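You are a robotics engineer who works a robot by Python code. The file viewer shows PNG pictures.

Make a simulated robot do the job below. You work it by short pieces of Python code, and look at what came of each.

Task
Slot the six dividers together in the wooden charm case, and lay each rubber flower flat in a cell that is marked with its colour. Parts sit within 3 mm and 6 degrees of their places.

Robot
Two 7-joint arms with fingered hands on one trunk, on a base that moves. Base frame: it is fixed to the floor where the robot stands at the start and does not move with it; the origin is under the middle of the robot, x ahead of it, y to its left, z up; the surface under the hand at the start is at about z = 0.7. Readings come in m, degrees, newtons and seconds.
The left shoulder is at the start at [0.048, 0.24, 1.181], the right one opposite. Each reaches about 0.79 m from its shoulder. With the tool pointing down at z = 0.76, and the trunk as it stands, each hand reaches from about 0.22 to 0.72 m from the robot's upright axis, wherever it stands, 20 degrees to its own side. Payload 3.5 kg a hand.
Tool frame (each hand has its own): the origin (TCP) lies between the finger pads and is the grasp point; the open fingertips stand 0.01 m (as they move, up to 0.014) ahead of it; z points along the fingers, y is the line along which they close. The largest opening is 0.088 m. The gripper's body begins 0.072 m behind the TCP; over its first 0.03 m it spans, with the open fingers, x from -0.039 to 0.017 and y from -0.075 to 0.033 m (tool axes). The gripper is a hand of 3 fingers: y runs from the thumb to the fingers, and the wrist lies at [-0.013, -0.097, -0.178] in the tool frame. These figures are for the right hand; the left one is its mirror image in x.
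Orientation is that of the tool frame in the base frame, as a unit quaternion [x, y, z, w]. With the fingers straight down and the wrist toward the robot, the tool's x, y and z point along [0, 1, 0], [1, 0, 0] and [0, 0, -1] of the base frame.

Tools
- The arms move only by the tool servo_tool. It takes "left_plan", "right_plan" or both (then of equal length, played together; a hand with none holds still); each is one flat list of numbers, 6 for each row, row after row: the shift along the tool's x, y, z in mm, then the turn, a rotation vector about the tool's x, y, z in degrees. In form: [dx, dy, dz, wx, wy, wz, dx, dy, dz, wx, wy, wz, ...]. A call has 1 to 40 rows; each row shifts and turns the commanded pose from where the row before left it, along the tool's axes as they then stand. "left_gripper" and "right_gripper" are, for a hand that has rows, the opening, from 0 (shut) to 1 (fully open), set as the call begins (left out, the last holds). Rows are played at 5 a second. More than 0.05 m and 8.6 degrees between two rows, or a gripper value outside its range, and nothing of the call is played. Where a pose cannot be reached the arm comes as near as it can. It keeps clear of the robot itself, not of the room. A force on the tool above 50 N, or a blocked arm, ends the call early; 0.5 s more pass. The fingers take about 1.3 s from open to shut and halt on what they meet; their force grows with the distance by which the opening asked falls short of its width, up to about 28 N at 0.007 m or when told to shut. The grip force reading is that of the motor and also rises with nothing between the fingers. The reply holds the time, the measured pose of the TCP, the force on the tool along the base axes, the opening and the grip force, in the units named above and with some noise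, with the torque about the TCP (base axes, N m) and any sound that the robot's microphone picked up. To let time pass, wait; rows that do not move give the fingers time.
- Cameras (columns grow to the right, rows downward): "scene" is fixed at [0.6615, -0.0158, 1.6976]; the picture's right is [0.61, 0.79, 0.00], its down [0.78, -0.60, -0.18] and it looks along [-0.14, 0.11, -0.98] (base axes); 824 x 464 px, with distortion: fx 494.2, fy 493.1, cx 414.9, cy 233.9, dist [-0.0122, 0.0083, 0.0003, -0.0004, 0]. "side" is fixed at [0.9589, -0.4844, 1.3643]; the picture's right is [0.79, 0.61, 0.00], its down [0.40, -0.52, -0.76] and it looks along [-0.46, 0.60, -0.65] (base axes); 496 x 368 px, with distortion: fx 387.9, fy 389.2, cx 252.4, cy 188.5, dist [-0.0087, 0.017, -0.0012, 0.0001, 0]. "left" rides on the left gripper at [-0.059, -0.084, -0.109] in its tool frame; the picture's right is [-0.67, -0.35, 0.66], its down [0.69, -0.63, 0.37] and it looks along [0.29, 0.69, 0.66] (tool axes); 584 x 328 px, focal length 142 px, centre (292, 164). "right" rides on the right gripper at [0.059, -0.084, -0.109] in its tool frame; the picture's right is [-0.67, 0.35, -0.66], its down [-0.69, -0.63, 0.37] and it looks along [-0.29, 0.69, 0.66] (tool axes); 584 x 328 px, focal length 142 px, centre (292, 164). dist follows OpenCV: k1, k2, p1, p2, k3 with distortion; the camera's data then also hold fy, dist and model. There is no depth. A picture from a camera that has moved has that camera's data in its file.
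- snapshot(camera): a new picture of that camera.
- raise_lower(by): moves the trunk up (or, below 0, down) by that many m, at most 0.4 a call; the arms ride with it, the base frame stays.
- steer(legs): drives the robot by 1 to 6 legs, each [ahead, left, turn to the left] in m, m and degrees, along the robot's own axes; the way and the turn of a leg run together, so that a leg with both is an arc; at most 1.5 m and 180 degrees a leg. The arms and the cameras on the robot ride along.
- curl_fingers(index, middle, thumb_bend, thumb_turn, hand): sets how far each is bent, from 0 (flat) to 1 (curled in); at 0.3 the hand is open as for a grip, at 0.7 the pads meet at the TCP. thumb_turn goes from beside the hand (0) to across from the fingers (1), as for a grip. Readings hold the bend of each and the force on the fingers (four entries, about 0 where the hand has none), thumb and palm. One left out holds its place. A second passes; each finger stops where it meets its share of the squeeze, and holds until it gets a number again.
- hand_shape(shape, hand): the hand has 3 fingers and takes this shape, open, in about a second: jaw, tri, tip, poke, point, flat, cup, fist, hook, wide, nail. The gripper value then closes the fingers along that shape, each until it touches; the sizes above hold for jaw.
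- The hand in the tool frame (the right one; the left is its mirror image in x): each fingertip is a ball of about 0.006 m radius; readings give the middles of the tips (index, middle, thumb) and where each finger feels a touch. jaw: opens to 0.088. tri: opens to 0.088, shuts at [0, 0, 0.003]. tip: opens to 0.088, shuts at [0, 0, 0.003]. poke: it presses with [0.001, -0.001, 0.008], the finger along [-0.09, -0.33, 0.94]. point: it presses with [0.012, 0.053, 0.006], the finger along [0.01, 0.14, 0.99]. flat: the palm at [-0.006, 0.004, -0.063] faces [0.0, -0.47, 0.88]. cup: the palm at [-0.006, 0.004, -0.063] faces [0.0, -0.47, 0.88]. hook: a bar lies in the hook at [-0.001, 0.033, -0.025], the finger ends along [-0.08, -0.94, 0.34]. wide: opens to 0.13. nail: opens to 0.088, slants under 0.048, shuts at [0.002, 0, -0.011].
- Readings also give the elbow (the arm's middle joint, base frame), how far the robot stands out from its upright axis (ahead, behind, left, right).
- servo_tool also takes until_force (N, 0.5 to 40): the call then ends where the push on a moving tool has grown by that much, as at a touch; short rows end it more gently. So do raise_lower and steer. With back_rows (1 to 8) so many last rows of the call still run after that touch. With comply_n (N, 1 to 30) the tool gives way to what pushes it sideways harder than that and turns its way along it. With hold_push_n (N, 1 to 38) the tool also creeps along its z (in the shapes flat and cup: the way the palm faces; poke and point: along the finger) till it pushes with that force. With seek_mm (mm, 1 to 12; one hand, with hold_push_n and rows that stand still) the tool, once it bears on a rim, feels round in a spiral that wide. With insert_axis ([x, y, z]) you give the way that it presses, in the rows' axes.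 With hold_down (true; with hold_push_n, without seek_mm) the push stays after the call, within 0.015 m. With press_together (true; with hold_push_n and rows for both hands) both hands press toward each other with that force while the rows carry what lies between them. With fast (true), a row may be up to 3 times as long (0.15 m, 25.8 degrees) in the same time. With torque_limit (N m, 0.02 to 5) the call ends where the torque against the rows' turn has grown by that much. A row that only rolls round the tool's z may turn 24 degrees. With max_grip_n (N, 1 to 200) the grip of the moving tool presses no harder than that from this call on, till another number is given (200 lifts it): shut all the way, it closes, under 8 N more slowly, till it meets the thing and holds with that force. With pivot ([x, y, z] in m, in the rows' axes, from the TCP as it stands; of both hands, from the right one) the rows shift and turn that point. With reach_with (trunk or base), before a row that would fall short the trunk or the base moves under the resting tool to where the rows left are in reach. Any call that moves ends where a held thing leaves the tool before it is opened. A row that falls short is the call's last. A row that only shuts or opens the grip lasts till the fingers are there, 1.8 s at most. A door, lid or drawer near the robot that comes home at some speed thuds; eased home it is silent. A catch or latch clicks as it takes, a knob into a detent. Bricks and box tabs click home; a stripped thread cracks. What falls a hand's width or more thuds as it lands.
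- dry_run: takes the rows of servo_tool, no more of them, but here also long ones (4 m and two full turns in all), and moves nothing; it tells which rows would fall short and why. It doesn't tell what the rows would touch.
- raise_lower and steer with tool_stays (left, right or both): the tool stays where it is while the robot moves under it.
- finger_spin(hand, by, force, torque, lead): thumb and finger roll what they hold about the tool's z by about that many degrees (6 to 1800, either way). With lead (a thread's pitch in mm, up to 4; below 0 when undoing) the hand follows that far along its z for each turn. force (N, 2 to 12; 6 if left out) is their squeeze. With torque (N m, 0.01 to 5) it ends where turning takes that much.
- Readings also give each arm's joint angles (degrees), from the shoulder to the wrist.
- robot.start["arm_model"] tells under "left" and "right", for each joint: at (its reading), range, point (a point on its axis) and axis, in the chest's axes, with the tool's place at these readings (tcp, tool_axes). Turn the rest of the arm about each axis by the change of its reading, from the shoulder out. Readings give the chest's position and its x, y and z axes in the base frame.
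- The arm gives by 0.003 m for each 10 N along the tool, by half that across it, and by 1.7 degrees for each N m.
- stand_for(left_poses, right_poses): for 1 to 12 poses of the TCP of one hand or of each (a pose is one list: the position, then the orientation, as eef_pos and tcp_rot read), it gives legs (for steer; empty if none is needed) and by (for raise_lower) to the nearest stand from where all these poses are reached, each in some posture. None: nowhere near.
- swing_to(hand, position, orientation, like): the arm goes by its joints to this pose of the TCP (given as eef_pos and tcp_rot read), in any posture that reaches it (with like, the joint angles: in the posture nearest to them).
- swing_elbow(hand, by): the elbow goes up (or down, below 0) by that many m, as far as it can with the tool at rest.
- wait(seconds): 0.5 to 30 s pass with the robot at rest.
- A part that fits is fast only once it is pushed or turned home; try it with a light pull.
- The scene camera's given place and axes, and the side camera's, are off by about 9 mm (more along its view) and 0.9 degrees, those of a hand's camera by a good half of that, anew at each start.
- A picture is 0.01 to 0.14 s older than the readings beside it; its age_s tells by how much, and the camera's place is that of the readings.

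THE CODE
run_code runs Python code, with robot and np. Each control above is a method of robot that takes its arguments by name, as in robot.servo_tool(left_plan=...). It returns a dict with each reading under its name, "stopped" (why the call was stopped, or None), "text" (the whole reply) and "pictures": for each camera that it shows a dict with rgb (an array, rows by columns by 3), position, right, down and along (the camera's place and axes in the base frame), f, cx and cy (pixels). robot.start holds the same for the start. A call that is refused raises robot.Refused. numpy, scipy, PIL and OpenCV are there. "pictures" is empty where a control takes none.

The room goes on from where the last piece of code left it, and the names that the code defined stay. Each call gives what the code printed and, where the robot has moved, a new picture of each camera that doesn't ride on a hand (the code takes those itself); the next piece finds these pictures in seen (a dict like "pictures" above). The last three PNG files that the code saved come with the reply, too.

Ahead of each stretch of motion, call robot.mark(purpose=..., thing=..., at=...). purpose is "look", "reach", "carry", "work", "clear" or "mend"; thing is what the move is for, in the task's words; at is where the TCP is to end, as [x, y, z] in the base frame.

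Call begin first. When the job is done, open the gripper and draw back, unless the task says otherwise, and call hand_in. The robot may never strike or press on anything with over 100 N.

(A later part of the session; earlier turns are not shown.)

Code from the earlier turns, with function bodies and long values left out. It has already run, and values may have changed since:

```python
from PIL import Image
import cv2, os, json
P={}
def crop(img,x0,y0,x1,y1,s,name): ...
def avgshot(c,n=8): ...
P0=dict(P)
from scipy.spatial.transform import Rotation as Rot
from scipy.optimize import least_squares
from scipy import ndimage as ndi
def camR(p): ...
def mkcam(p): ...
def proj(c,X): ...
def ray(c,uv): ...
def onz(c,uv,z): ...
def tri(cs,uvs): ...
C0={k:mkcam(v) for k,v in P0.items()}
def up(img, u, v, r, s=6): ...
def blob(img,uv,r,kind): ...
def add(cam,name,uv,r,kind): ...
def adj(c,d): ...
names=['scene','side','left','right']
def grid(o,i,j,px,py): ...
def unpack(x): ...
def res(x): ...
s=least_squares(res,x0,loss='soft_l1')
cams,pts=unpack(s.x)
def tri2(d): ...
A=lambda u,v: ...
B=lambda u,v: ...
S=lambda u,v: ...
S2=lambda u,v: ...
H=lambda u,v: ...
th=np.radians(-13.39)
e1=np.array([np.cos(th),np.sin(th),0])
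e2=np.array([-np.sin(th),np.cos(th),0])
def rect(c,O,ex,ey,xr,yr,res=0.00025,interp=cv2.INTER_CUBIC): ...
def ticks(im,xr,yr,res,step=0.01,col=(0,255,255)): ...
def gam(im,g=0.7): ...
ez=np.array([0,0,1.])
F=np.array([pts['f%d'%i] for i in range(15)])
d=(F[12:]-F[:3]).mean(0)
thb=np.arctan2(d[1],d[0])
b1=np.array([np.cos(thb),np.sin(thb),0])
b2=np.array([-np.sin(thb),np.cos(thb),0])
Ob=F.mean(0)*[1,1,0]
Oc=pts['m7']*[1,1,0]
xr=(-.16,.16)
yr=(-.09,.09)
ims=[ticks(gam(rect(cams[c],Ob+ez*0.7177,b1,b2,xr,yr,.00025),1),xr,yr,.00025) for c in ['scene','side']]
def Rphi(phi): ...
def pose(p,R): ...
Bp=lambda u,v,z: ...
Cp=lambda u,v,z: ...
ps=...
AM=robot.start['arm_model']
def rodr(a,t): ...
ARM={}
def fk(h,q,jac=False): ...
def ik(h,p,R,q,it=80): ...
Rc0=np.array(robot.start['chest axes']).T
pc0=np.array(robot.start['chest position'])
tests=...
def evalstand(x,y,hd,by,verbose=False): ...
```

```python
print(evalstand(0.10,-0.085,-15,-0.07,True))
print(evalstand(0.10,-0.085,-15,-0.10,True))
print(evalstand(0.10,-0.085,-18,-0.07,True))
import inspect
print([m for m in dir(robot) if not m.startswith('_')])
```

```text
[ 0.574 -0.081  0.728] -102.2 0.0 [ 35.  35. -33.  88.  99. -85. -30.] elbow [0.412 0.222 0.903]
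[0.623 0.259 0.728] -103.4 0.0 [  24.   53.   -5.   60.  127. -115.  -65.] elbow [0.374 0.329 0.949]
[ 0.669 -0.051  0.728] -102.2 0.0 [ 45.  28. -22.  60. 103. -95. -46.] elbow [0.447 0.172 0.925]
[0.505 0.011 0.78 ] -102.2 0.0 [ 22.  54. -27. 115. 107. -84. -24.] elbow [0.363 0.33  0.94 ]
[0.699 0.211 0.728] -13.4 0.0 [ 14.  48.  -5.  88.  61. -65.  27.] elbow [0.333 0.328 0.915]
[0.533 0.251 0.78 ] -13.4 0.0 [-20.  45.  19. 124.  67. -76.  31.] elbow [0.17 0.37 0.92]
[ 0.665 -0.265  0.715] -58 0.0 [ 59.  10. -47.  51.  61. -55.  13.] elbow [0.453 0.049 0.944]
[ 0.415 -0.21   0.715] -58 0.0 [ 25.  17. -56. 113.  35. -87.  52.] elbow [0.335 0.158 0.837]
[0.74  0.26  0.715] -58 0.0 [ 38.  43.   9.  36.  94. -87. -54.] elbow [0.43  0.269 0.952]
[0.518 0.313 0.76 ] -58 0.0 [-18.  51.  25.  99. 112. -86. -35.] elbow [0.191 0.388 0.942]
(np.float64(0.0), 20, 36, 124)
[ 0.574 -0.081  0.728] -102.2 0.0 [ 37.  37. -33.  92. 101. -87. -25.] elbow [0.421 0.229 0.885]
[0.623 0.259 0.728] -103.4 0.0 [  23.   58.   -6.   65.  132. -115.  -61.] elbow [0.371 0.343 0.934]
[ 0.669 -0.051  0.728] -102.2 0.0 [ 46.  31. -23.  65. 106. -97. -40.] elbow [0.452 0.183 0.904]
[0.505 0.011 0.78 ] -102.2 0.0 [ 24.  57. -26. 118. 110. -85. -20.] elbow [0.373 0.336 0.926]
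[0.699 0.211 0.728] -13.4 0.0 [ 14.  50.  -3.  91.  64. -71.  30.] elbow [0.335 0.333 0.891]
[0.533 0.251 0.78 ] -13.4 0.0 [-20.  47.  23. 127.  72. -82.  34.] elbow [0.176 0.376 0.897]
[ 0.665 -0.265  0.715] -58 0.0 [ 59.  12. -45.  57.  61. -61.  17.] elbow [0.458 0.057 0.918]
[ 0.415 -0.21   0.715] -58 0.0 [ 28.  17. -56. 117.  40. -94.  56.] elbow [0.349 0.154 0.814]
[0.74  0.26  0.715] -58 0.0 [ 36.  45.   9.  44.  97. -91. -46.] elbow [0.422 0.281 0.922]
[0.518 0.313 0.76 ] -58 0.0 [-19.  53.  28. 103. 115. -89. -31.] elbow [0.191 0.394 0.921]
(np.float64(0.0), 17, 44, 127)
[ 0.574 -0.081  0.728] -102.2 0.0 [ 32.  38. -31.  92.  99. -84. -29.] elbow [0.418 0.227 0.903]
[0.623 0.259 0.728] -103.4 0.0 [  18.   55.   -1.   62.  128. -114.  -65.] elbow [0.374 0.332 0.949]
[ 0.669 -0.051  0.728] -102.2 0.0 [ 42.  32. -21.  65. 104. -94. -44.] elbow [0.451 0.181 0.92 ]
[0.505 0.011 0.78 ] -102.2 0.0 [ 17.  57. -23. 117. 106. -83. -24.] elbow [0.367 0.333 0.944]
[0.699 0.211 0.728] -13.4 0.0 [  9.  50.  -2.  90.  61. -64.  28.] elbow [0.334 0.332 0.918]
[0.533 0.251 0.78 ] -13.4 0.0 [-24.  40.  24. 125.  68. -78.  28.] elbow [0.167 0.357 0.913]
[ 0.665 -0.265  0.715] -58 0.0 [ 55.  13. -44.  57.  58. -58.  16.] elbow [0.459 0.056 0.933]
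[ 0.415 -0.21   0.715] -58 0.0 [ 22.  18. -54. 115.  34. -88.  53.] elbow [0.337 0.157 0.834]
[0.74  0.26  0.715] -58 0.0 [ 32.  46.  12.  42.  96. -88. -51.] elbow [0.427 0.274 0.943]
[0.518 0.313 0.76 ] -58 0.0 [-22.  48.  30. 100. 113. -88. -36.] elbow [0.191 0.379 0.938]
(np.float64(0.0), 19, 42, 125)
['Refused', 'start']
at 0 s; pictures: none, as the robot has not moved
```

```python
VIEWS=[]  # (camname, picture, readings)
def grab(c,n=6):
    ims=[];ps=[];rs=[]
    for i in range(n):
        r=robot.snapshot(camera=c);p=r['pictures'][c]; ims.append(p['rgb'].astype(float)); ps.append(p); rs.append(r)
    p=dict(ps[-1]); p['rgb']=np.clip(np.mean(ims,0)+.5,0,255).astype(np.uint8)
    for k in ('position','right','down','along'): p[k]=np.mean([q[k] for q in ps],0)
    p['possd']=np.std([q['position'] for q in ps],0); p['name']=c; p['keys']=list(rs[-1].keys())
    return p
robot.mark(purpose='reach',thing='long divider',at=[0.56,-0.04,0.85])
r=robot.steer(legs=[[0.111,-0.070,-16]]); print(r['text'])
for c in ('left','right'): VIEWS.append(grab(c))
r=robot.raise_lower(by=-0.085); print(r['text'])
for c in ('left','right'): VIEWS.append(grab(c))
print(VIEWS[-1]['possd'],VIEWS[-1]['keys'])
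crop(VIEWS[2]['rgb'],0,0,584,328,2.5,'a.png')
crop(VIEWS[3]['rgb'],0,0,584,328,2.5,'b.png')
```

```text
time: 1.8
left_eef_pos: [0.5676, -0.0437, 0.9296]
left_tcp_rot: [0.797, 0.603, 0.0, -0.001]
left_ft_force: [0.1, -0.1, -0.1]
left_torque: [0.0, -0.02, 0.05]
left_width: 0.0874
left_grip_force: 0.0
left_shape: jaw
left_bend: [0.3, 0.3, 0.3, 0.97]
left_finger forces: [0.0, 0.0, 0.0, 0.0, 0.0, 0.0]
left_fingertips: [[-0.0054, 0.0484, 0.0014], [0.0094, 0.0499, 0.0022], [-0.0005, -0.0499, 0.0003]]
left_joint angles: [21.1, -5.9, -3.0, 129.4, 40.8, -136.1, 53.9]
left_elbow: [0.2944, 0.0682, 0.8959]
right_eef_pos: [0.5137, -0.3779, 0.997]
right_tcp_rot: [0.798, 0.603, -0.001, -0.002]
right_ft_force: [0.0, -0.3, -0.2]
right_torque: [-0.01, -0.02, -0.02]
right_width: 0.0879
right_grip_force: 0.0
right_shape: jaw
right_bend: [0.3, 0.3, 0.3, 0.97]
right_finger forces: [0.0, 0.0, 0.0, 0.0, 0.0, 0.0]
right_fingertips: [[0.0049, 0.049, 0.0009], [-0.0089, 0.0501, 0.0034], [0.0003, -0.0498, 0.0001]]
right_joint angles: [38.0, -11.0, 7.3, 123.5, 47.8, -152.5, 58.5]
right_elbow: [0.267, -0.3004, 0.9418]
trunk travel left (down, up): [-0.26, 0.195]
robot x, y, heading: [0.1012, -0.085, -16.0]
stands out: [0.542, 0.255, 0.303, 0.313]
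chest position: [0.1056, -0.0875, 1.1839]
chest axes: [[0.9568, -0.2711, -0.1054], [0.2727, 0.9621, 0.0011], [0.1011, -0.0298, 0.9944]]
time: 3.4
left_eef_pos: [0.5652, -0.0413, 0.8482]
left_tcp_rot: [0.797, 0.604, -0.003, -0.001]
left_ft_force: [0.2, -0.6, 0.0]
left_torque: [0.02, 0.0, -0.02]
left_width: 0.0874
left_grip_force: 0.0
left_shape: jaw
left_bend: [0.3, 0.3, 0.3, 0.97]
left_finger forces: [0.0, 0.1, 0.1, 0.0, 0.0, 0.0]
left_fingertips: [[-0.0054, 0.0484, 0.0014], [0.0094, 0.0499, 0.0022], [-0.0005, -0.0499, 0.0003]]
left_joint angles: [26.6, 11.4, -11.1, 137.0, 62.6, -148.9, 82.8]
left_elbow: [0.3556, 0.1371, 0.8072]
right_eef_pos: [0.5134, -0.3769, 0.9056]
right_tcp_rot: [0.798, 0.603, -0.005, -0.007]
right_ft_force: [-0.7, 0.5, -0.1]
right_torque: [0.01, 0.01, -0.05]
right_width: 0.0879
right_grip_force: 0.1
right_shape: jaw
right_bend: [0.3, 0.3, 0.3, 0.97]
right_finger forces: [0.1, 0.1, 0.0, 0.0, 0.0, 0.0]
right_fingertips: [[0.0049, 0.049, 0.0009], [-0.0089, 0.0501, 0.0034], [0.0003, -0.0498, 0.0001]]
right_joint angles: [42.0, -13.5, 8.5, 130.0, 55.0, -164.8, 65.6]
right_elbow: [0.2856, -0.2894, 0.8439]
trunk travel left (down, up): [-0.175, 0.28]
robot x, y, heading: [0.1011, -0.0848, -16.0]
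stands out: [0.541, 0.255, 0.342, 0.314]
chest position: [0.134, -0.0946, 1.0948]
chest axes: [[0.9412, -0.2666, -0.2075], [0.2725, 0.9622, -0.0003], [0.1997, -0.0563, 0.9782]]
[0. 0. 0.] ['stopped', 'text', 'taken', 'pictures']
at 3 s; pictures: scene, side, a.png, b.png
```

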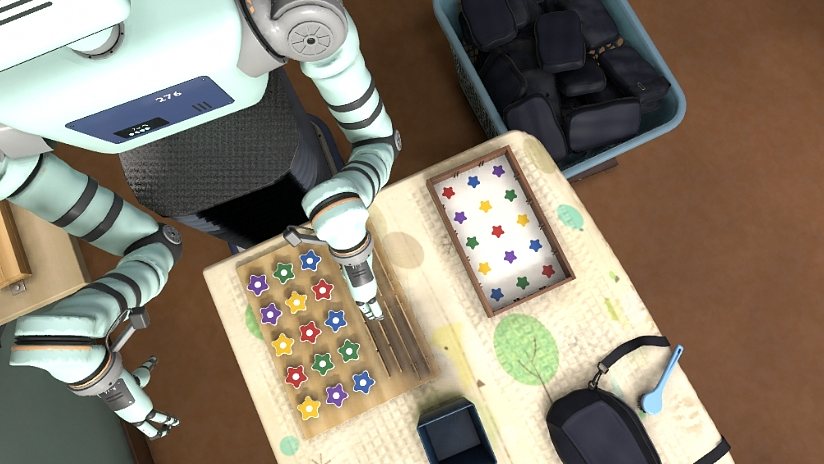

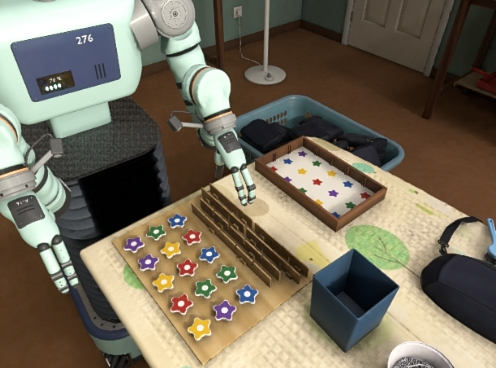

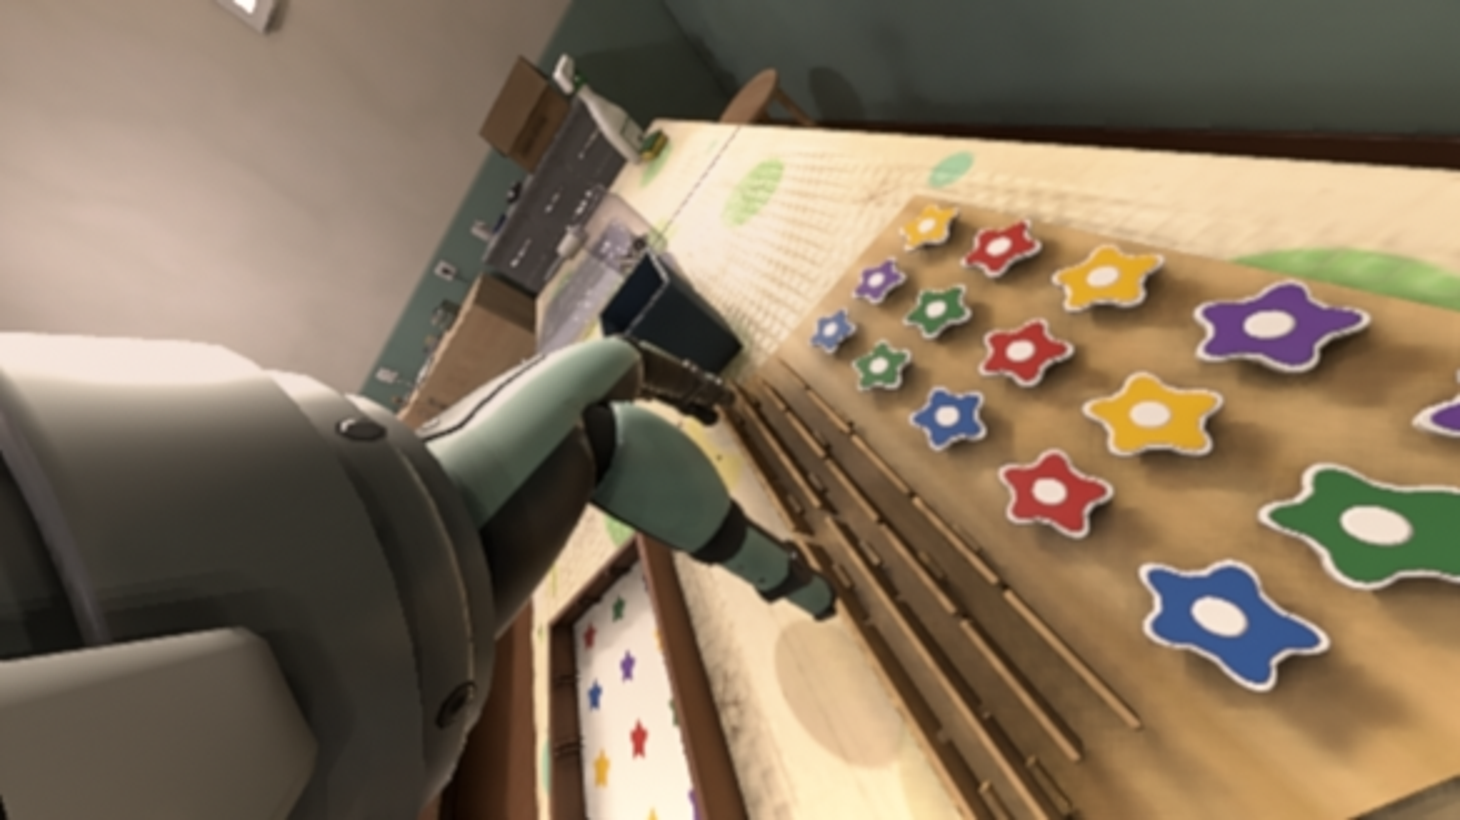

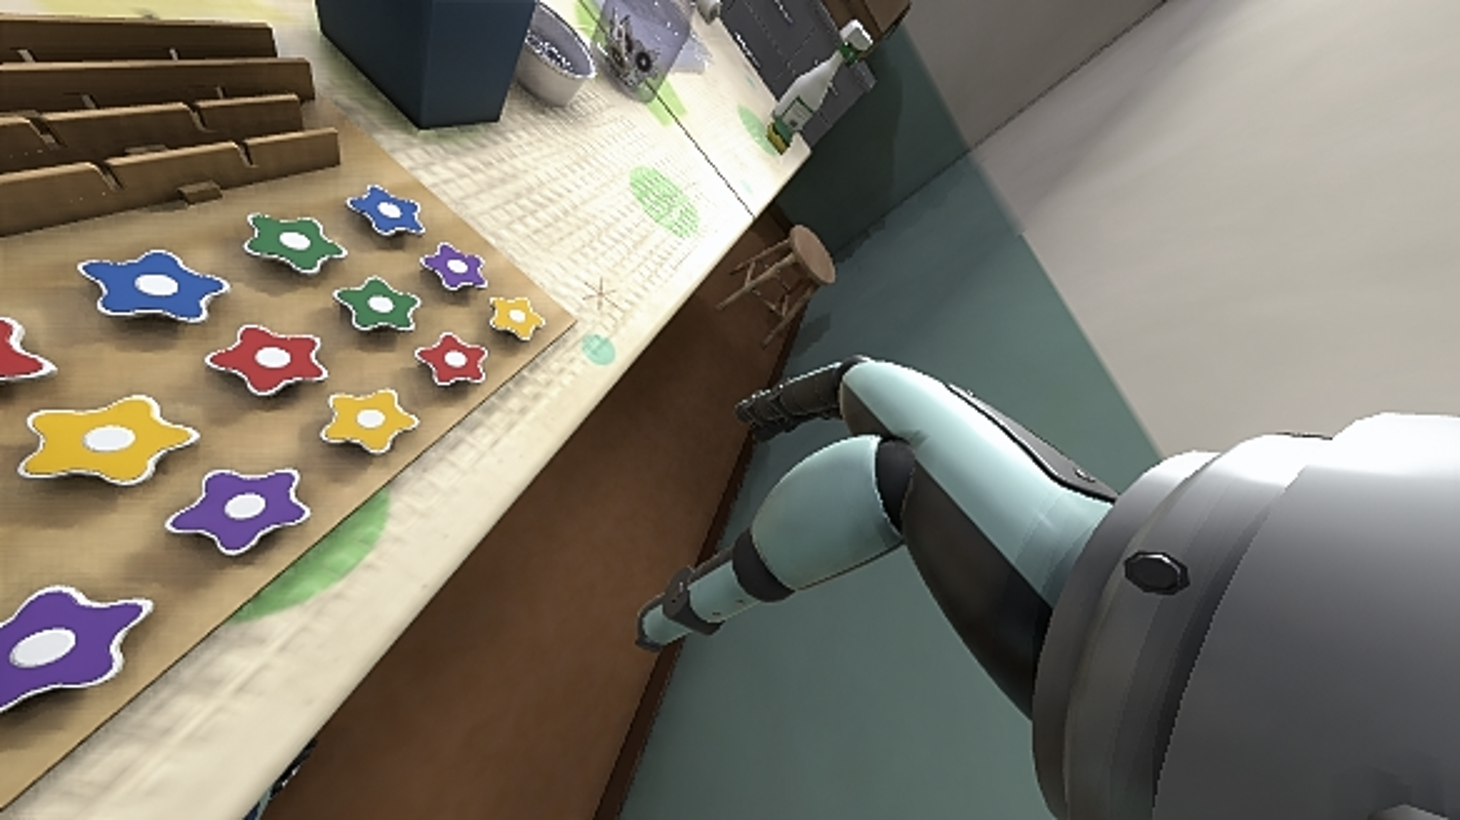

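```python
LAST=r
ex=np.array([1.,0,0]); ey=np.array([0,1.,0])
X={n:s.x[6*k:6*k+6].copy() for k,n in enumerate(names)}
def cal(p,name=None):
    return adj(mkcam(p),X[name or p['name']])
def find_feat(c,W,kind):
    # centroid on the plane; returns pixel
    R=0.012 if kind=='f' else 0.020; rs=0.0004
    corners=W+np.array([[-1,-1,0],[1,-1,0],[1,1,0],[-1,1,0]])*R*.75
    if (((corners-c['t'])@c['R'][:,2])<0.02).any(): return None
    uv=proj(c,corners); h,w=c['rgb'].shape[:2]
    if uv.min()<1 or uv[:,0].max()>w-2 or uv[:,1].max()>h-2: return None
    im=rect(c,W,ex,ey,(-R,R+rs/2),(-R-rs/2,R),rs).astype(float); n=im.shape[0]//2
    g=im.min(2) if kind=='f' else -(im.min(2))
    cc=np.median(g[n-5:n+6,n-5:n+6]); bg=np.percentile(g,20 if kind=='f' else 35)
    if cc-bg<35: return None
    lab,_=ndi.label(g>(cc+bg)/2); l=lab[n,n]
    if l==0: return None
    mm=lab==l; a=mm.sum()*rs*rs*1e6
    if mm[0].any() or mm[-1].any() or mm[:,0].any() or mm[:,-1].any(): return None
    if kind=='f' and not 95<a<160: return None
    if kind=='m' and not 350<a<480: return None
    yy,xx=np.nonzero(mm); ev=np.linalg.eigvalsh(np.cov(xx,yy))
    if ev[1]/ev[0]>(1.35 if kind=='f' else 1.12): return None
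    Wn=W+ex*(xx.mean()-n)*rs-ey*(yy.mean()-n)*rs
    return proj(c,Wn)[0],Wn,a
BV=[]  # views in the bundle
def addview(p,name,which='fm',show=True,skip=()):
    c=cal(p,name); o={}; d=[]
    for n,W in pts.items():
        if n[0] not in which or n in skip: continue
        f=find_feat(c,W,n[0])
        if f is not None: o[n]=f[0]; d.append(np.r_[(f[1]-W)[:2]*1e3,f[2]])
    if show: print(name,list(o), np.mean(d,0) if d else None,np.std(d,0) if d else None)
    if len(o)>=3: BV.append(dict(name=name,c=mkcam(p),o=o))
for n in names: addview(P0[n],n)
for p in VIEWS: addview(p,p['name'])
xs=s.x.copy()
def bundle(show=True,sp=0.0005,sr=0.12):
    global xs,pts,cams,X,Oc,Ob,e1,e2,b1,b2,th,thb,F,ZF,ZM
    hv=[i for i,v in enumerate(BV) if v['name'] in('left','right')]
    def rs(x):
        _,pp=unpack(x); r=[]
        for i,v in enumerate(BV):
            k=names.index(v['name']); c=v['c']
            if i in hv:
                d=x[60+6*hv.index(i):66+6*hv.index(i)]
                # noise of the reading: about the TCP
                tcp=c['t']+c['R']@TCPC[v['name']]; Rn=Rot.from_rotvec(d[:3]).as_matrix()
                c=dict(c); c['R']=Rn@c['R']; c['t']=tcp+Rn@(c['t']-tcp)+d[3:]
                r+=[d[:3]/np.radians(sr),d[3:]/sp]
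            c=adj(c,x[6*k:6*k+6])
            r.append(((proj(c,np.array([pp[n] for n in v['o']]))-np.array(list(v['o'].values())))/0.12).ravel())
        for k,n in enumerate(names):
            sc=1 if k<2 else .55
            r+=[x[6*k:6*k+3]/(np.radians(.55)*sc),x[6*k+3:6*k+6]/(np.array([.004,.004,.009])*sc)]
        return np.concatenate(r)
    x0=np.r_[xs,np.zeros(60+6*len(hv)-len(xs))]
    so=least_squares(rs,x0,loss='soft_l1',x_scale=0.001,max_nfev=30); xs=so.x
    cams,pts=unpack(xs); X={n:xs[6*k:6*k+6].copy() for k,n in enumerate(names)}
    sd=np.sqrt(np.diag(np.linalg.inv(so.jac.T@so.jac)))
    th=xs[27]; e1=np.array([np.cos(th),np.sin(th),0]); e2=np.array([-np.sin(th),np.cos(th),0]); Oc=pts['m7']*[1,1,0]
    F=np.array([pts['f%d'%i] for i in range(15)]); d=(F[12:]-F[:3]).mean(0); thb=np.arctan2(d[1],d[0])
    b1=np.array([np.cos(thb),np.sin(thb),0]); b2=np.array([-np.sin(thb),np.cos(thb),0]); Ob=F.mean(0)*[1,1,0]; ZF=xs[29]; ZM=xs[26]
    if show:
        for k,n in enumerate(names): print(n,np.degrees(X[n][:3]),X[n][3:]*1e3,'sd',np.degrees(sd[6*k:6*k+3]),sd[6*k+3:6*k+6]*1e3)
        print('case',xs[24:27],np.degrees(th),'pitch',xs[28],'sd',sd[24:30]*1e3); print('board',Ob,np.degrees(thb),ZF,np.linalg.norm(d)/4)
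        for j,i in enumerate(hv): print(i,BV[i]['name'],np.degrees(xs[60+6*j:63+6*j]),xs[63+6*j:66+6*j]*1e3)
        print('rms',np.sqrt(np.mean(so.fun**2)))
TCPC={h:C0[h]['R'].T@(np.array(robot.start[h+'_eef_pos'])-C0[h]['t']) for h in('left','right')}
print(TCPC)
bundle()
```

```text
scene ['m0', 'f0', 'm1', 'f1', 'm2', 'f2', 'm3', 'm4', 'f4', 'm5', 'f5', 'm6', 'f6', 'm7', 'f7', 'm8', 'f8', 'm9', 'f9', 'm10', 'f10', 'm11', 'f11', 'm12', 'f12', 'm13', 'f13', 'm14', 'f14'] [ -0.0139   0.0053 274.0083] [  0.139    0.132  147.5828]
side ['f0', 'f1', 'm2', 'f2', 'f3', 'f4', 'm5', 'f5', 'f6', 'm7', 'f7', 'f8', 'f9', 'm10', 'f10', 'm11', 'f11', 'f12', 'f13', 'f14'] [ -0.0245   0.023  189.8   ] [  0.1479   0.136  110.8089]
left ['m0', 'f1', 'f2', 'f3', 'f4', 'f5', 'f7', 'f10', 'f11'] [  0.1433   0.0662 163.84  ] [ 0.0248  0.0451 68.6832]
right ['f0', 'f1', 'f2', 'f3', 'm4', 'f4', 'm5', 'f5', 'f6', 'm7', 'f7', 'm8', 'f8', 'f9', 'm10', 'f10', 'm11', 'f11', 'f12', 'm13', 'f14'] [  0.162   -0.0435 218.3924] [  0.1785   0.1894 131.7992]
left ['f1', 'f2', 'f3', 'f4', 'f5', 'f6', 'f7', 'f8', 'f9', 'f10', 'f11', 'f13', 'f14'] [  0.0458   1.1389 139.2492] [0.3194 0.1264 7.0491]
right ['f0', 'f3', 'f4', 'f5', 'f6', 'f7', 'f8', 'f9', 'f10', 'f11', 'f12', 'f13', 'f14'] [ -1.1669   1.6748 120.8   ] [0.1505 0.1363 3.8169]
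left ['f1', 'f2', 'f3', 'f4', 'f5', 'f6', 'f7', 'f8', 'f9', 'f10', 'f11', 'f13', 'f14'] [ -0.3547   1.2575 135.3846] [0.1228 0.2724 6.0465]
right ['f3', 'f4', 'f6', 'f7', 'f8', 'f9', 'f10', 'f11', 'f12', 'f13', 'f14'] [ -1.6394   0.321  120.7418] [0.1075 0.1427 4.1579]
{'left': array([0.002 , 0.0264, 0.147 ]), 'right': array([-0.0045,  0.0283,  0.1463])}
scene [ 0.1148 -0.2162 -0.0281] [ 5.545   5.0983 19.4245] sd [0.1656 0.1499 0.1478] [3.3745 3.4399 2.7041]
side [-0.826   0.0115 -0.2162] [-5.675  -1.431  -1.2158] sd [0.0926 0.1252 0.1143] [2.9807 2.6981 2.8996]
left [-0.1228  0.0286 -0.1213] [-0.1368 -0.051  -1.9128] sd [0.1323 0.1222 0.1309] [1.6748 1.5325 2.6505]
right [-0.3339  0.0728 -0.1475] [-0.418  -1.4537  0.9835] sd [0.1389 0.1174 0.1292] [1.5923 1.7195 2.3777]
case [0.616  0.2298 0.7041] -13.494628159423907 pitch 0.05668750152532112 sd [2.8409 2.2613 2.7526 2.6971 0.1982 2.6245]
board [ 0.551  -0.1827  0.    ] -12.322526184798814 0.7191023783652687 0.06368308928444186
2 left [ 0.0331 -0.0282 -0.0103] [0.0588 0.0416 0.11  ]
3 right [-0.0531  0.0569 -0.0355] [-0.2351  0.1758 -0.2544]
4 left [ 0.0013  0.026  -0.0613] [ 0.1047 -0.1426 -0.8464]
5 right [-0.036   0.0079 -0.0379] [-0.1292 -0.7131  0.1928]
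6 left [-0.0319  0.0233  0.1245] [-0.1917  0.1181  0.4644]
7 right [ 0.0388 -0.0361  0.0541] [0.4583 0.2636 0.0456]
rms 0.4628467668982143
at 3 s; pictures: none, as the robot has not moved
```

```python
from scipy.spatial.transform import Slerp
from scipy.interpolate import PchipInterpolator
def meas(r,h='left'): return np.array(r[h+'_eef_pos'],float),Rot.from_quat(r[h+'_tcp_rot']).as_matrix()
def phiof(R): return np.degrees(np.arctan2(R[1,1],R[0,1]))
def rows_from(p0,R0,poses):
    out=[]
    for p,R in poses:
        out+=list(R0.T@(p-p0)*1e3)+list(np.degrees(Rot.from_matrix(R0.T@R).as_rotvec())); p0,R0=p,R
    return [float(x) for x in out]
def path(p0,R0,wps,step=0.04,rstep=7.5,ease=True,nmin=1,rnd=0.02):
    # wps: list of (p,R); polyline with rounded corners, eased
    Ps=[p0]+[np.array(w[0],float) for w in wps]; Rs=[R0]+[w[1] for w in wps]
    rv=[np.zeros(3)]
    for R in Rs[1:]: rv.append(Rot.from_matrix(R@R0.T).as_rotvec())
    Q=np.c_[np.array(Ps),np.array(rv)]
    dense=[Q[0]]
    for i in range(1,len(Q)):
        if i<len(Q)-1:
            la=np.linalg.norm(Q[i,:3]-Q[i-1,:3])+1e-9; lb=np.linalg.norm(Q[i+1,:3]-Q[i,:3])+1e-9
            a=Q[i]+(Q[i-1]-Q[i])*min(.5,rnd/la); b=Q[i]+(Q[i+1]-Q[i])*min(.5,rnd/lb)
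            st=dense[-1]
            dense+=[st+(a-st)*t for t in np.linspace(0,1,30)[1:]]
            dense+=[(1-t)**2*a+2*t*(1-t)*Q[i]+t*t*b for t in np.linspace(0,1,20)[1:]]
        else:
            st=dense[-1]; dense+=[st+(Q[i]-st)*t for t in np.linspace(0,1,30)[1:]]
    D=np.array(dense); dd=np.diff(D,axis=0)
    cost=np.maximum(np.linalg.norm(dd[:,:3],axis=1)/step,np.degrees(np.linalg.norm(dd[:,3:],axis=1))/rstep)+1e-9
    sc=np.r_[0,np.cumsum(cost)]; T=sc[-1]
    if ease and T>1.2:
        n=int(np.ceil(T+1.8)); n=max(n,nmin); w=np.ones(n); w[0]=.35; w[-1]=.25
        if n>3: w[1]=.8; w[-2]=.65
    else:
        n=max(nmin,int(np.ceil(T-1e-6)),1); w=np.ones(n)
    while T/w.sum()>1.02: w=np.insert(w,len(w)//2,1.)
    ss=np.cumsum(w)/w.sum()*T
    out=[]
    for x in ss:
        q=np.array([np.interp(x,sc,D[:,k]) for k in range(6)]); out.append((q[:3],Rot.from_rotvec(q[3:]).as_matrix()@R0))
    return out
CMD=list(meas(LAST)); LOG=[]
def brief(r):
    p,R=meas(r); dR=np.degrees(Rot.from_matrix(R@CMD[1].T).as_rotvec())
    print('t',r['time'],'stop',r['stopped'],'| p',p,'phi %.2f'%phiof(R),'meas-cmd',np.round((p-CMD[0])*1e3,1),np.round(dR,2),'| F',r['left_ft_force'],'T',r['left_torque'],'w',r['left_width'],'g',r['left_grip_force'],'ff',r['left_finger forces'],'elb',r['left_elbow'])
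    known=('time','left_','right_','trunk','robot x','stands','chest')
    for l in r['text'].split('\n'):
        if not l.startswith(known): print('   >>',l)
def play(poses,grip=None,still=0,quiet=False,**kw):
    global LAST,CMD
    rows=rows_from(CMD[0],CMD[1],poses)+[0.]*6*still
    if grip is not None: kw['left_gripper']=float(grip)
    r=robot.servo_tool(left_plan=rows,**kw); LAST=r
    if poses: CMD=[poses[-1][0].copy(),poses[-1][1].copy()]
    if not quiet or r['stopped']: brief(r)
    LOG.append((CMD[0].copy(),CMD[1].copy(),meas(r),r['stopped']))
    if r['stopped'] or 'hold_push_n' in kw or 'comply_n' in kw: CMD=list(meas(r))
    return r
def go(wps,grip=None,still=0,step=0.04,rstep=7.5,ease=True,nmin=1,rnd=0.02,**kw):
    return play(path(CMD[0],CMD[1],wps,step,rstep,ease,nmin,rnd),grip,still,**kw)
def dry(wps):
    return robot.dry_run(left_plan=rows_from(CMD[0],CMD[1],path(CMD[0],CMD[1],wps)))['text']
RB=Rphi(np.degrees(thb)-90)
print(dry([(Bp(0,.105,.775),RB),(Bp(0,.105,.727),RB)]))
Rc=np.array(LAST['chest axes']).T; pc=np.array(LAST['chest position'])
q=np.radians(LAST['left_joint angles']); print(Rc@fk('left',q)[0]+pc,CMD[0])
for p,R in path(CMD[0],CMD[1],[(Bp(0,.105,.775),RB),(Bp(0,.105,.727),RB)]):
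    q,e,m,ps=ik('left',Rc.T@(p-pc),Rc.T@R,q,10); print(p,np.round(np.degrees(q)),Rc@ps[3]+pc)
```

```text
every row is in reach
left fingertips at the last pose, as now bent (base frame): [[0.559, -0.128, 0.725], [0.572, -0.132, 0.724], [0.585, -0.032, 0.726]]
[ 0.563  -0.0424  0.8514] [ 0.5652 -0.0413  0.8482]
[ 0.5654 -0.0424  0.8461] [  26.   14.  -11.  136.   63. -145.   80.] [0.3579 0.1475 0.8092]
[ 0.566  -0.045   0.8413] [  26.   18.  -12.  135.   64. -138.   74.] [0.3623 0.165  0.8131]
[ 0.5666 -0.0481  0.8353] [  26.   21.  -11.  134.   66. -130.   65.] [0.3653 0.1809 0.8174]
[ 0.5673 -0.0513  0.8293] [  25.   23.  -11.  133.   68. -124.   57.] [0.3668 0.1915 0.8205]
[ 0.568  -0.0545  0.8233] [  25.   24.  -10.  131.   70. -119.   48.] [0.3682 0.1987 0.8231]
[ 0.5687 -0.0577  0.8173] [  25.   25.  -10.  128.   74. -115.   40.] [0.3702 0.2033 0.8254]
[ 0.5693 -0.0609  0.8114] [  25.   26.  -10.  126.   77. -113.   32.] [0.3731 0.2061 0.8277]
[ 0.57   -0.064   0.8054] [  26.   26.  -10.  123.   81. -111.   24.] [0.3772 0.2072 0.8301]
[ 0.5707 -0.0672  0.7994] [  27.   27.  -10.  120.   85. -110.   16.] [0.3823 0.207  0.8327]
[ 0.5714 -0.0704  0.7934] [  28.   27.  -10.  117.   89. -110.    9.] [0.3884 0.2056 0.8356]
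[ 0.572  -0.0736  0.7869] [  30.   27.  -11.  113.   94. -111.    2.] [0.395  0.2028 0.8385]
[ 0.5727 -0.0768  0.7782] [  31.   27.  -12.  109.   97. -112.   -5.] [0.4012 0.1986 0.841 ]
[ 0.5734 -0.0799  0.761 ] [  32.   26.  -13.  104.  100. -113.  -13.] [0.4036 0.1914 0.8404]
[ 0.5734 -0.0802  0.7365] [  30.   24.  -12.  101.   96. -111.  -18.] [0.3924 0.1849 0.832 ]
[ 0.5734 -0.0802  0.727 ] [  30.   23.  -12.  100.   95. -110.  -20.] [0.3881 0.1826 0.829 ]
at 3 s; pictures: scene, side
```

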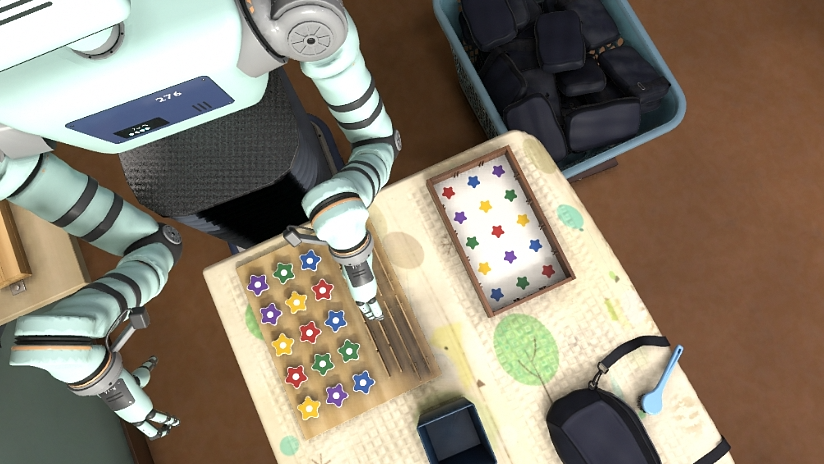

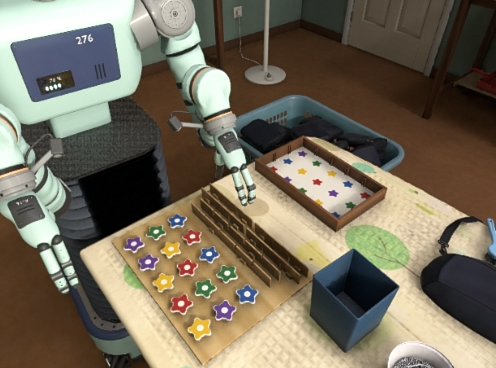

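```python
robot.mark(purpose='reach',thing='first long divider',at=list(Bp(0,.1045,.728)))
r=go([(Bp(0,.1045,.762),RB)],grip=0.16)
print(r['text'])
pl=grab('left'); addview(pl,'left')
sc=grab('scene'); sd_=grab('side')
crop(pl['rgb'],150,60,450,328,4.5,'a.png')
crop(sd_['rgb'],160,120,330,300,7,'b.png')
```

```text
t 7.0 stop None | p [ 0.5732 -0.0821  0.762 ] phi -102.40 meas-cmd [-0.1 -1.4  0. ] [-0.24 -0.09 -0.08] | F [0.7, 0.1, -0.6] T [0.0, 0.02, 0.0] w 0.0119 g 0.0 ff [0.1, 0.0, 0.0, 0.0, 0.0, 0.0] elb [0.4068, 0.1945, 0.8413]
   >> left joints allow a turn about the tool's z of: [220.0, -110.0]
time: 7.0
left_eef_pos: [0.5732, -0.0821, 0.762]
left_tcp_rot: [0.994, -0.108, 0.001, 0.002]
left_ft_force: [0.7, 0.1, -0.6]
left_torque: [0.0, 0.02, 0.0]
left_width: 0.0119
left_grip_force: 0.0
left_shape: jaw
left_bend: [0.63, 0.64, 0.64, 1.0]
left_finger forces: [0.1, 0.0, 0.0, 0.0, 0.0, 0.0]
left_fingertips: [[-0.0049, 0.0121, 0.004], [0.0088, 0.0123, 0.0041], [-0.0001, -0.0127, 0.003]]
left_joint angles: [32.5, 27.5, -14.3, 105.1, 100.2, -111.3, -12.2]
left_elbow: [0.4068, 0.1945, 0.8413]
right_eef_pos: [0.514, -0.3772, 0.9038]
right_tcp_rot: [0.797, 0.604, -0.006, -0.009]
right_ft_force: [0.1, -0.2, 0.3]
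right_torque: [-0.02, 0.01, -0.01]
right_width: 0.0879
right_grip_force: 0.1
right_shape: jaw
right_bend: [0.3, 0.3, 0.3, 0.97]
right_finger forces: [0.1, 0.1, 0.0, 0.0, 0.1, 0.0]
right_fingertips: [[0.0049, 0.049, 0.0009], [-0.0089, 0.0501, 0.0034], [0.0003, -0.0498, 0.0001]]
right_joint angles: [41.9, -13.2, 8.3, 129.8, 55.0, -164.6, 65.6]
right_elbow: [0.2845, -0.2912, 0.8418]
left joints allow a turn about the tool's z of: [220.0, -110.0]
trunk travel left (down, up): [-0.175, 0.28]
robot x, y, heading: [0.1011, -0.0848, -16.0]
stands out: [0.542, 0.255, 0.426, 0.314]
chest position: [0.1345, -0.0949, 1.0948]
chest axes: [[0.941, -0.2667, -0.2082], [0.2725, 0.9622, -0.0006], [0.2005, -0.0562, 0.9781]]
left [] None None
at 7 s; pictures: scene, side, a.png, b.png
```

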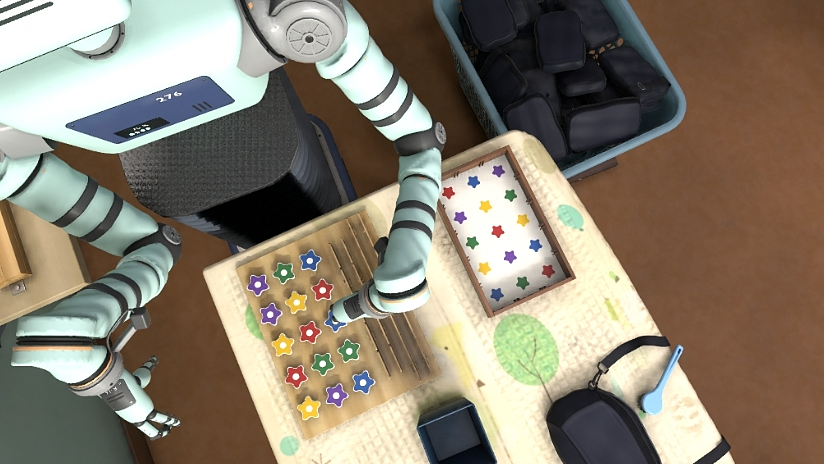

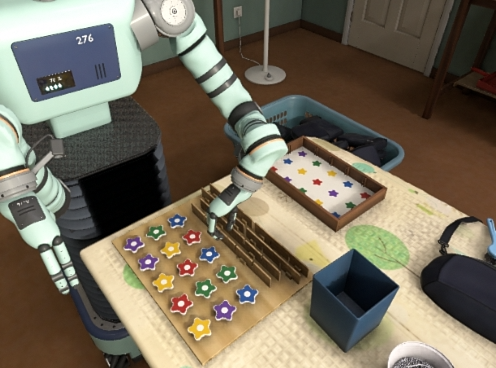

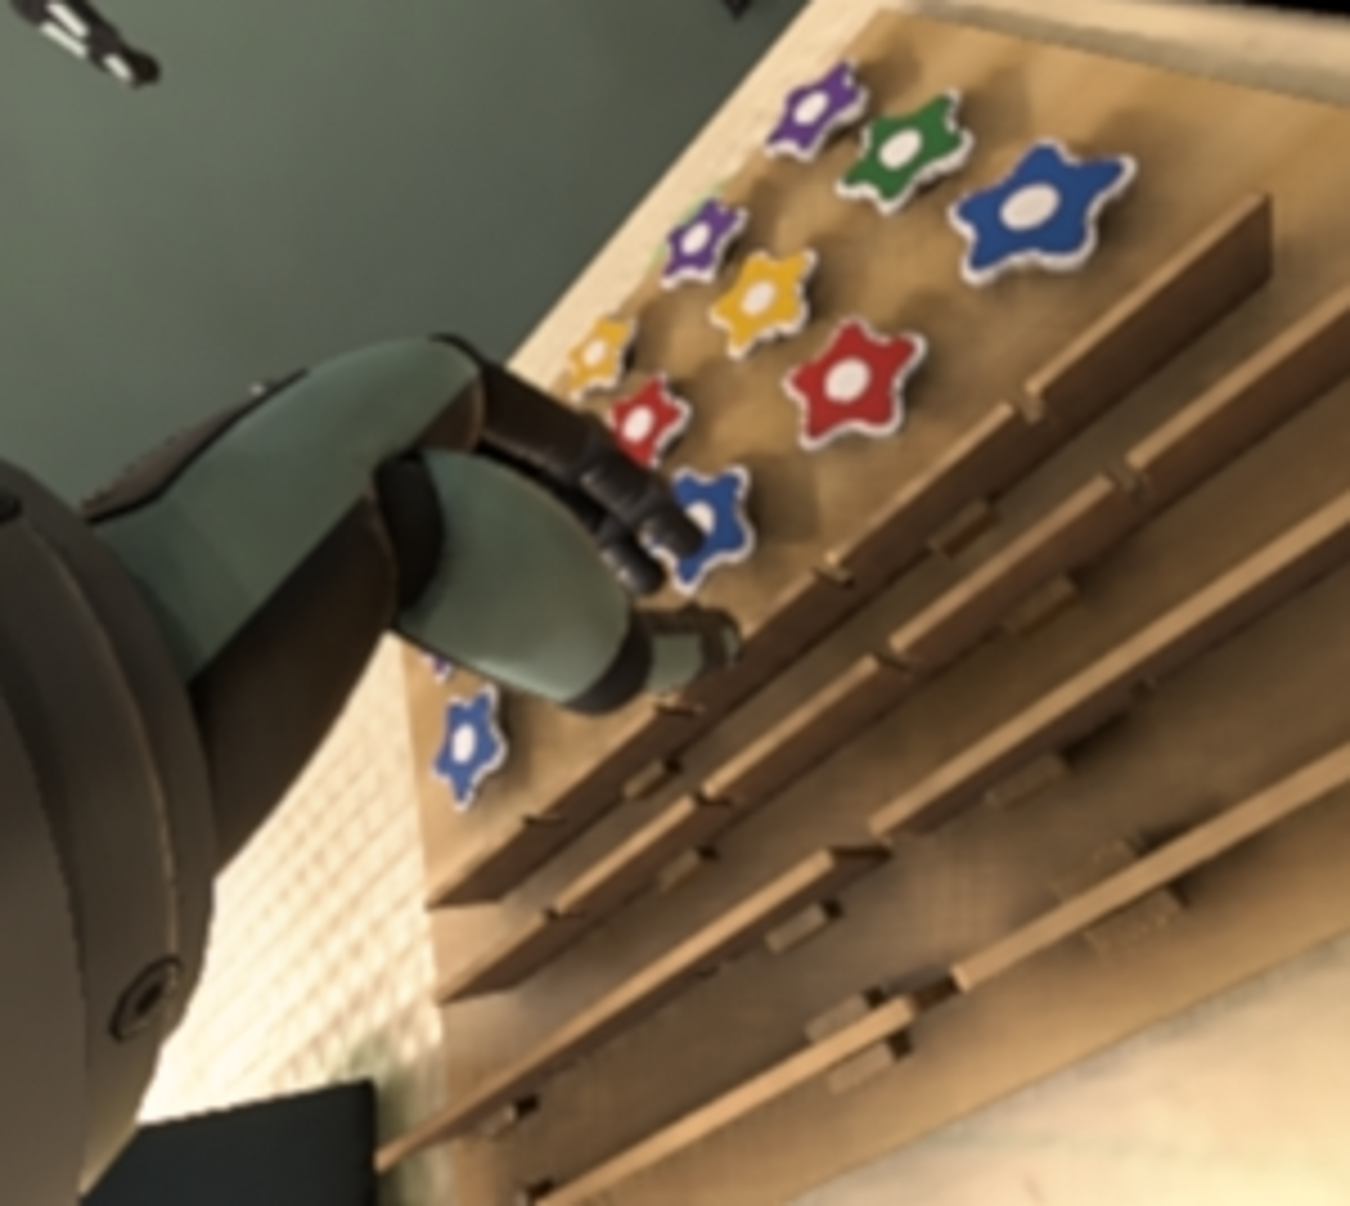

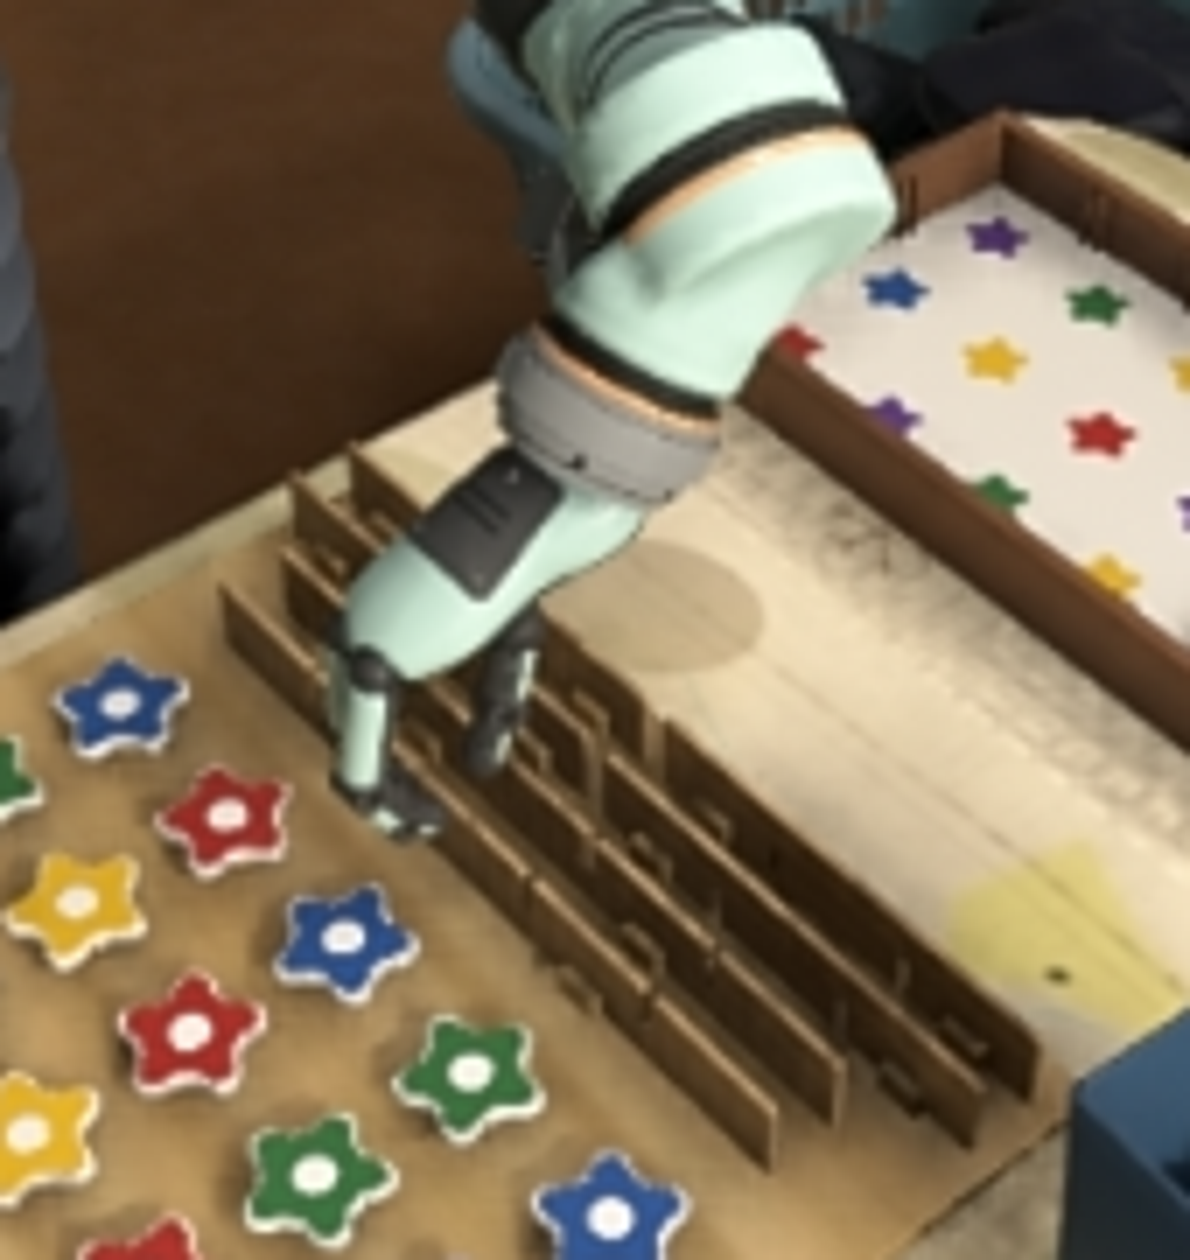

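```python
xr=(-.18,.18); yr=(-.09,.2)
Image.fromarray(ticks(rect(cal(pl),Ob+ez*ZF,b1,b2,xr,yr,.0003),xr,yr,.0003)).save('a.png')
c=cal(pl)
for i,uv in {0:(810,108),1:(900,148),2:(1030,205),3:(697,240),4:(760,298),5:(847,381),6:(596,352),7:(638,425),14:(463,745)}.items():
    W=onz(c,np.array(uv)/4.5+[150,60]-.5,ZF)[0]; print(i,(W-pts['f%d'%i])*1e3)
```

```text
0 [2.0165 7.5885 0.    ]
1 [1.5667 7.3645 0.    ]
2 [1.0082 7.079  0.    ]
3 [1.7883 9.5595 0.    ]
4 [1.1012 8.6149 0.    ]
5 [1.232  7.7295 0.    ]
6 [0.5201 8.7816 0.    ]
7 [0.9062 8.199  0.    ]
14 [-0.3535  8.1616  0.    ]
at 7 s; pictures: a.png
```

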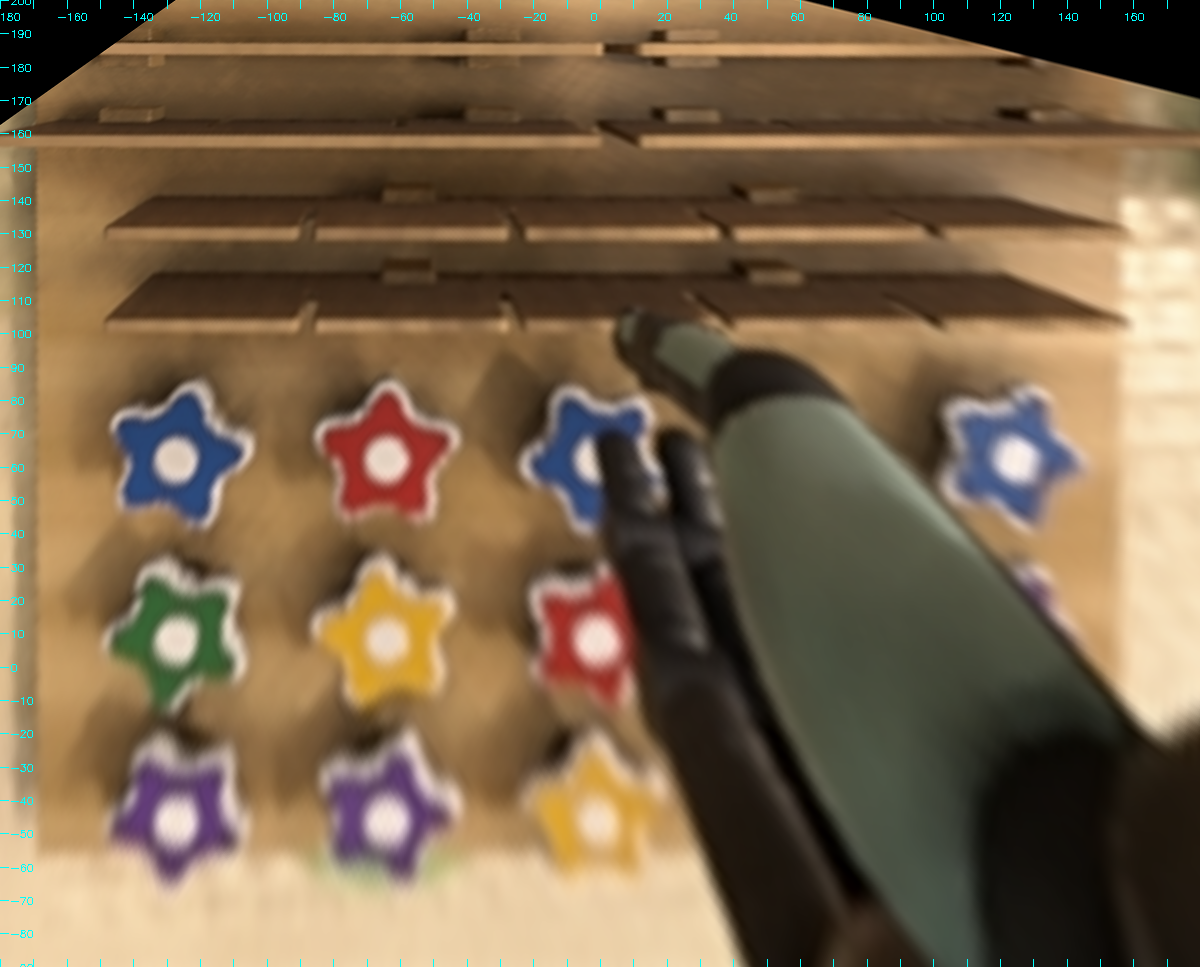

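```python
def addview(p,name,which='fm',show=True,skip=(),off=(0,0,0)):
    c=cal(p,name); o={}; d=[]
    for n,W in pts.items():
        if n[0] not in which or n in skip: continue
        f=find_feat(c,W+np.array(off),n[0])
        if f is not None: f=find_feat(c,f[1],n[0])
        if f is not None: o[n]=f[0]; d.append(np.r_[(f[1]-W)[:2]*1e3,f[2]])
    if show: print(name,list(o), np.mean(d,0) if d else None,np.std(d,0) if d else None)
    if len(o)>=3: BV.append(dict(name=name,c=mkcam(p),o=o))
addview(pl,'left',off=(0.001,0.008,0))
bundle()
```

```text
left ['f1', 'f2', 'f3', 'f4', 'f5', 'f7', 'f14'] [  1.0147   7.7024 147.5657] [0.818  0.3065 8.1869]
scene [ 0.1164 -0.1916 -0.0503] [ 9.9333  6.1291 16.3945] sd [0.1668 0.1527 0.1229] [2.7472 3.0068 2.8838]
side [-0.8225  0.0152 -0.2421] [-0.9878 -0.1858 -4.256 ] sd [0.0909 0.1072 0.0988] [1.7298 2.1716 2.3405]
left [-0.1473  0.0061 -0.1002] [-2.8925  0.6935  1.0196] sd [0.1104 0.1056 0.1069] [1.6612 1.0136 1.6822]
right [-0.3204  0.0578 -0.1594] [-1.1538 -4.5908  2.4922] sd [0.1267 0.1093 0.1187] [1.6659 1.2415 1.7836]
case [0.6198 0.234  0.702 ] -13.474504417555226 pitch 0.0569799910435949 sd [0.8742 0.8936 2.6131 2.2927 0.1397 2.5155]
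board [ 0.5547 -0.1807  0.    ] -12.305929477532498 0.7169137735016442 0.06400312156441897
2 left [ 0.0219 -0.037   0.0005] [0.066  0.1384 0.1061]
3 right [-0.0397  0.0424 -0.0367] [-0.1943  0.2113 -0.1416]
4 left [-0.0064  0.0409 -0.0538] [ 0.0586 -0.1622 -0.9232]
5 right [-0.027   0.0116 -0.0406] [-0.144  -0.7637  0.2715]
6 left [-0.0183  0.0283  0.1319] [-0.2772  0.1048  0.0638]
7 right [ 0.0174 -0.0206  0.0553] [ 0.4761  0.3062 -0.1224]
8 left [-0.0066 -0.0032 -0.0238] [ 0.0286 -0.1255  0.4008]
rms 0.48376865285131787
at 7 s; pictures: none, as the robot has not moved
```

```python
def overlay(c,box,s,segs=(),balls=(),name=None,g=0.75):
    x0,y0,x1,y1=box
    im=np.array(Image.fromarray(gam(c['rgb'],g)).crop(box).resize((int((x1-x0)*s),int((y1-y0)*s)),Image.BICUBIC))
    T=lambda uv:((uv+.5-[x0,y0])*s-.5)
    for sg in segs:
        a,b=sg[0],sg[1]; col=sg[2] if len(sg)>2 else (0,255,255)
        W=np.linspace(a,b,12); W=W[((W-c['t'])@c['R'][:,2])>0.01]
        if len(W)<2: continue
        q=T(proj(c,W)); cv2.polylines(im,[np.clip(q*16,-1e6,1e6).astype(np.int32)],False,col,1,cv2.LINE_AA,4)
    for W,rad in balls:
        d=W-c['t']; d/=np.linalg.norm(d); a=np.cross(d,ez); a/=np.linalg.norm(a); b=np.cross(d,a)
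        t=np.linspace(0,2*np.pi,30)[:,None]; q=T(proj(c,W+rad*(np.cos(t)*a+np.sin(t)*b)))
        cv2.polylines(im,[(q*16).astype(np.int32)],True,(255,0,255),1,cv2.LINE_AA,4)
    if name: Image.fromarray(im).save(name)
    return im
def tips(r):
    p,R=meas(r); return [(p+R@np.array(t),0.006) for t in r['left_fingertips']]
overlay(cal(pl),(260,140,340,230),12,balls=tips(LAST),name='a.png',g=.5)
overlay(cal(sd_),(195,190,255,255),16,balls=tips(LAST),name='b.png',g=.6)
xr=(-.19,.19); yr=(.095,.19)
ims=[ticks(gam(rect(c,Ob+ez*0.7340,b1,b2,xr,yr,.00027)),xr,yr,.00027) for c in [cams['scene'],cal(pl),cal(VIEWS[2]),cams['side']]]
Image.fromarray(np.vstack(ims)).save('c.png')
```

```text
at 7 s; pictures: a.png, b.png, c.png
```

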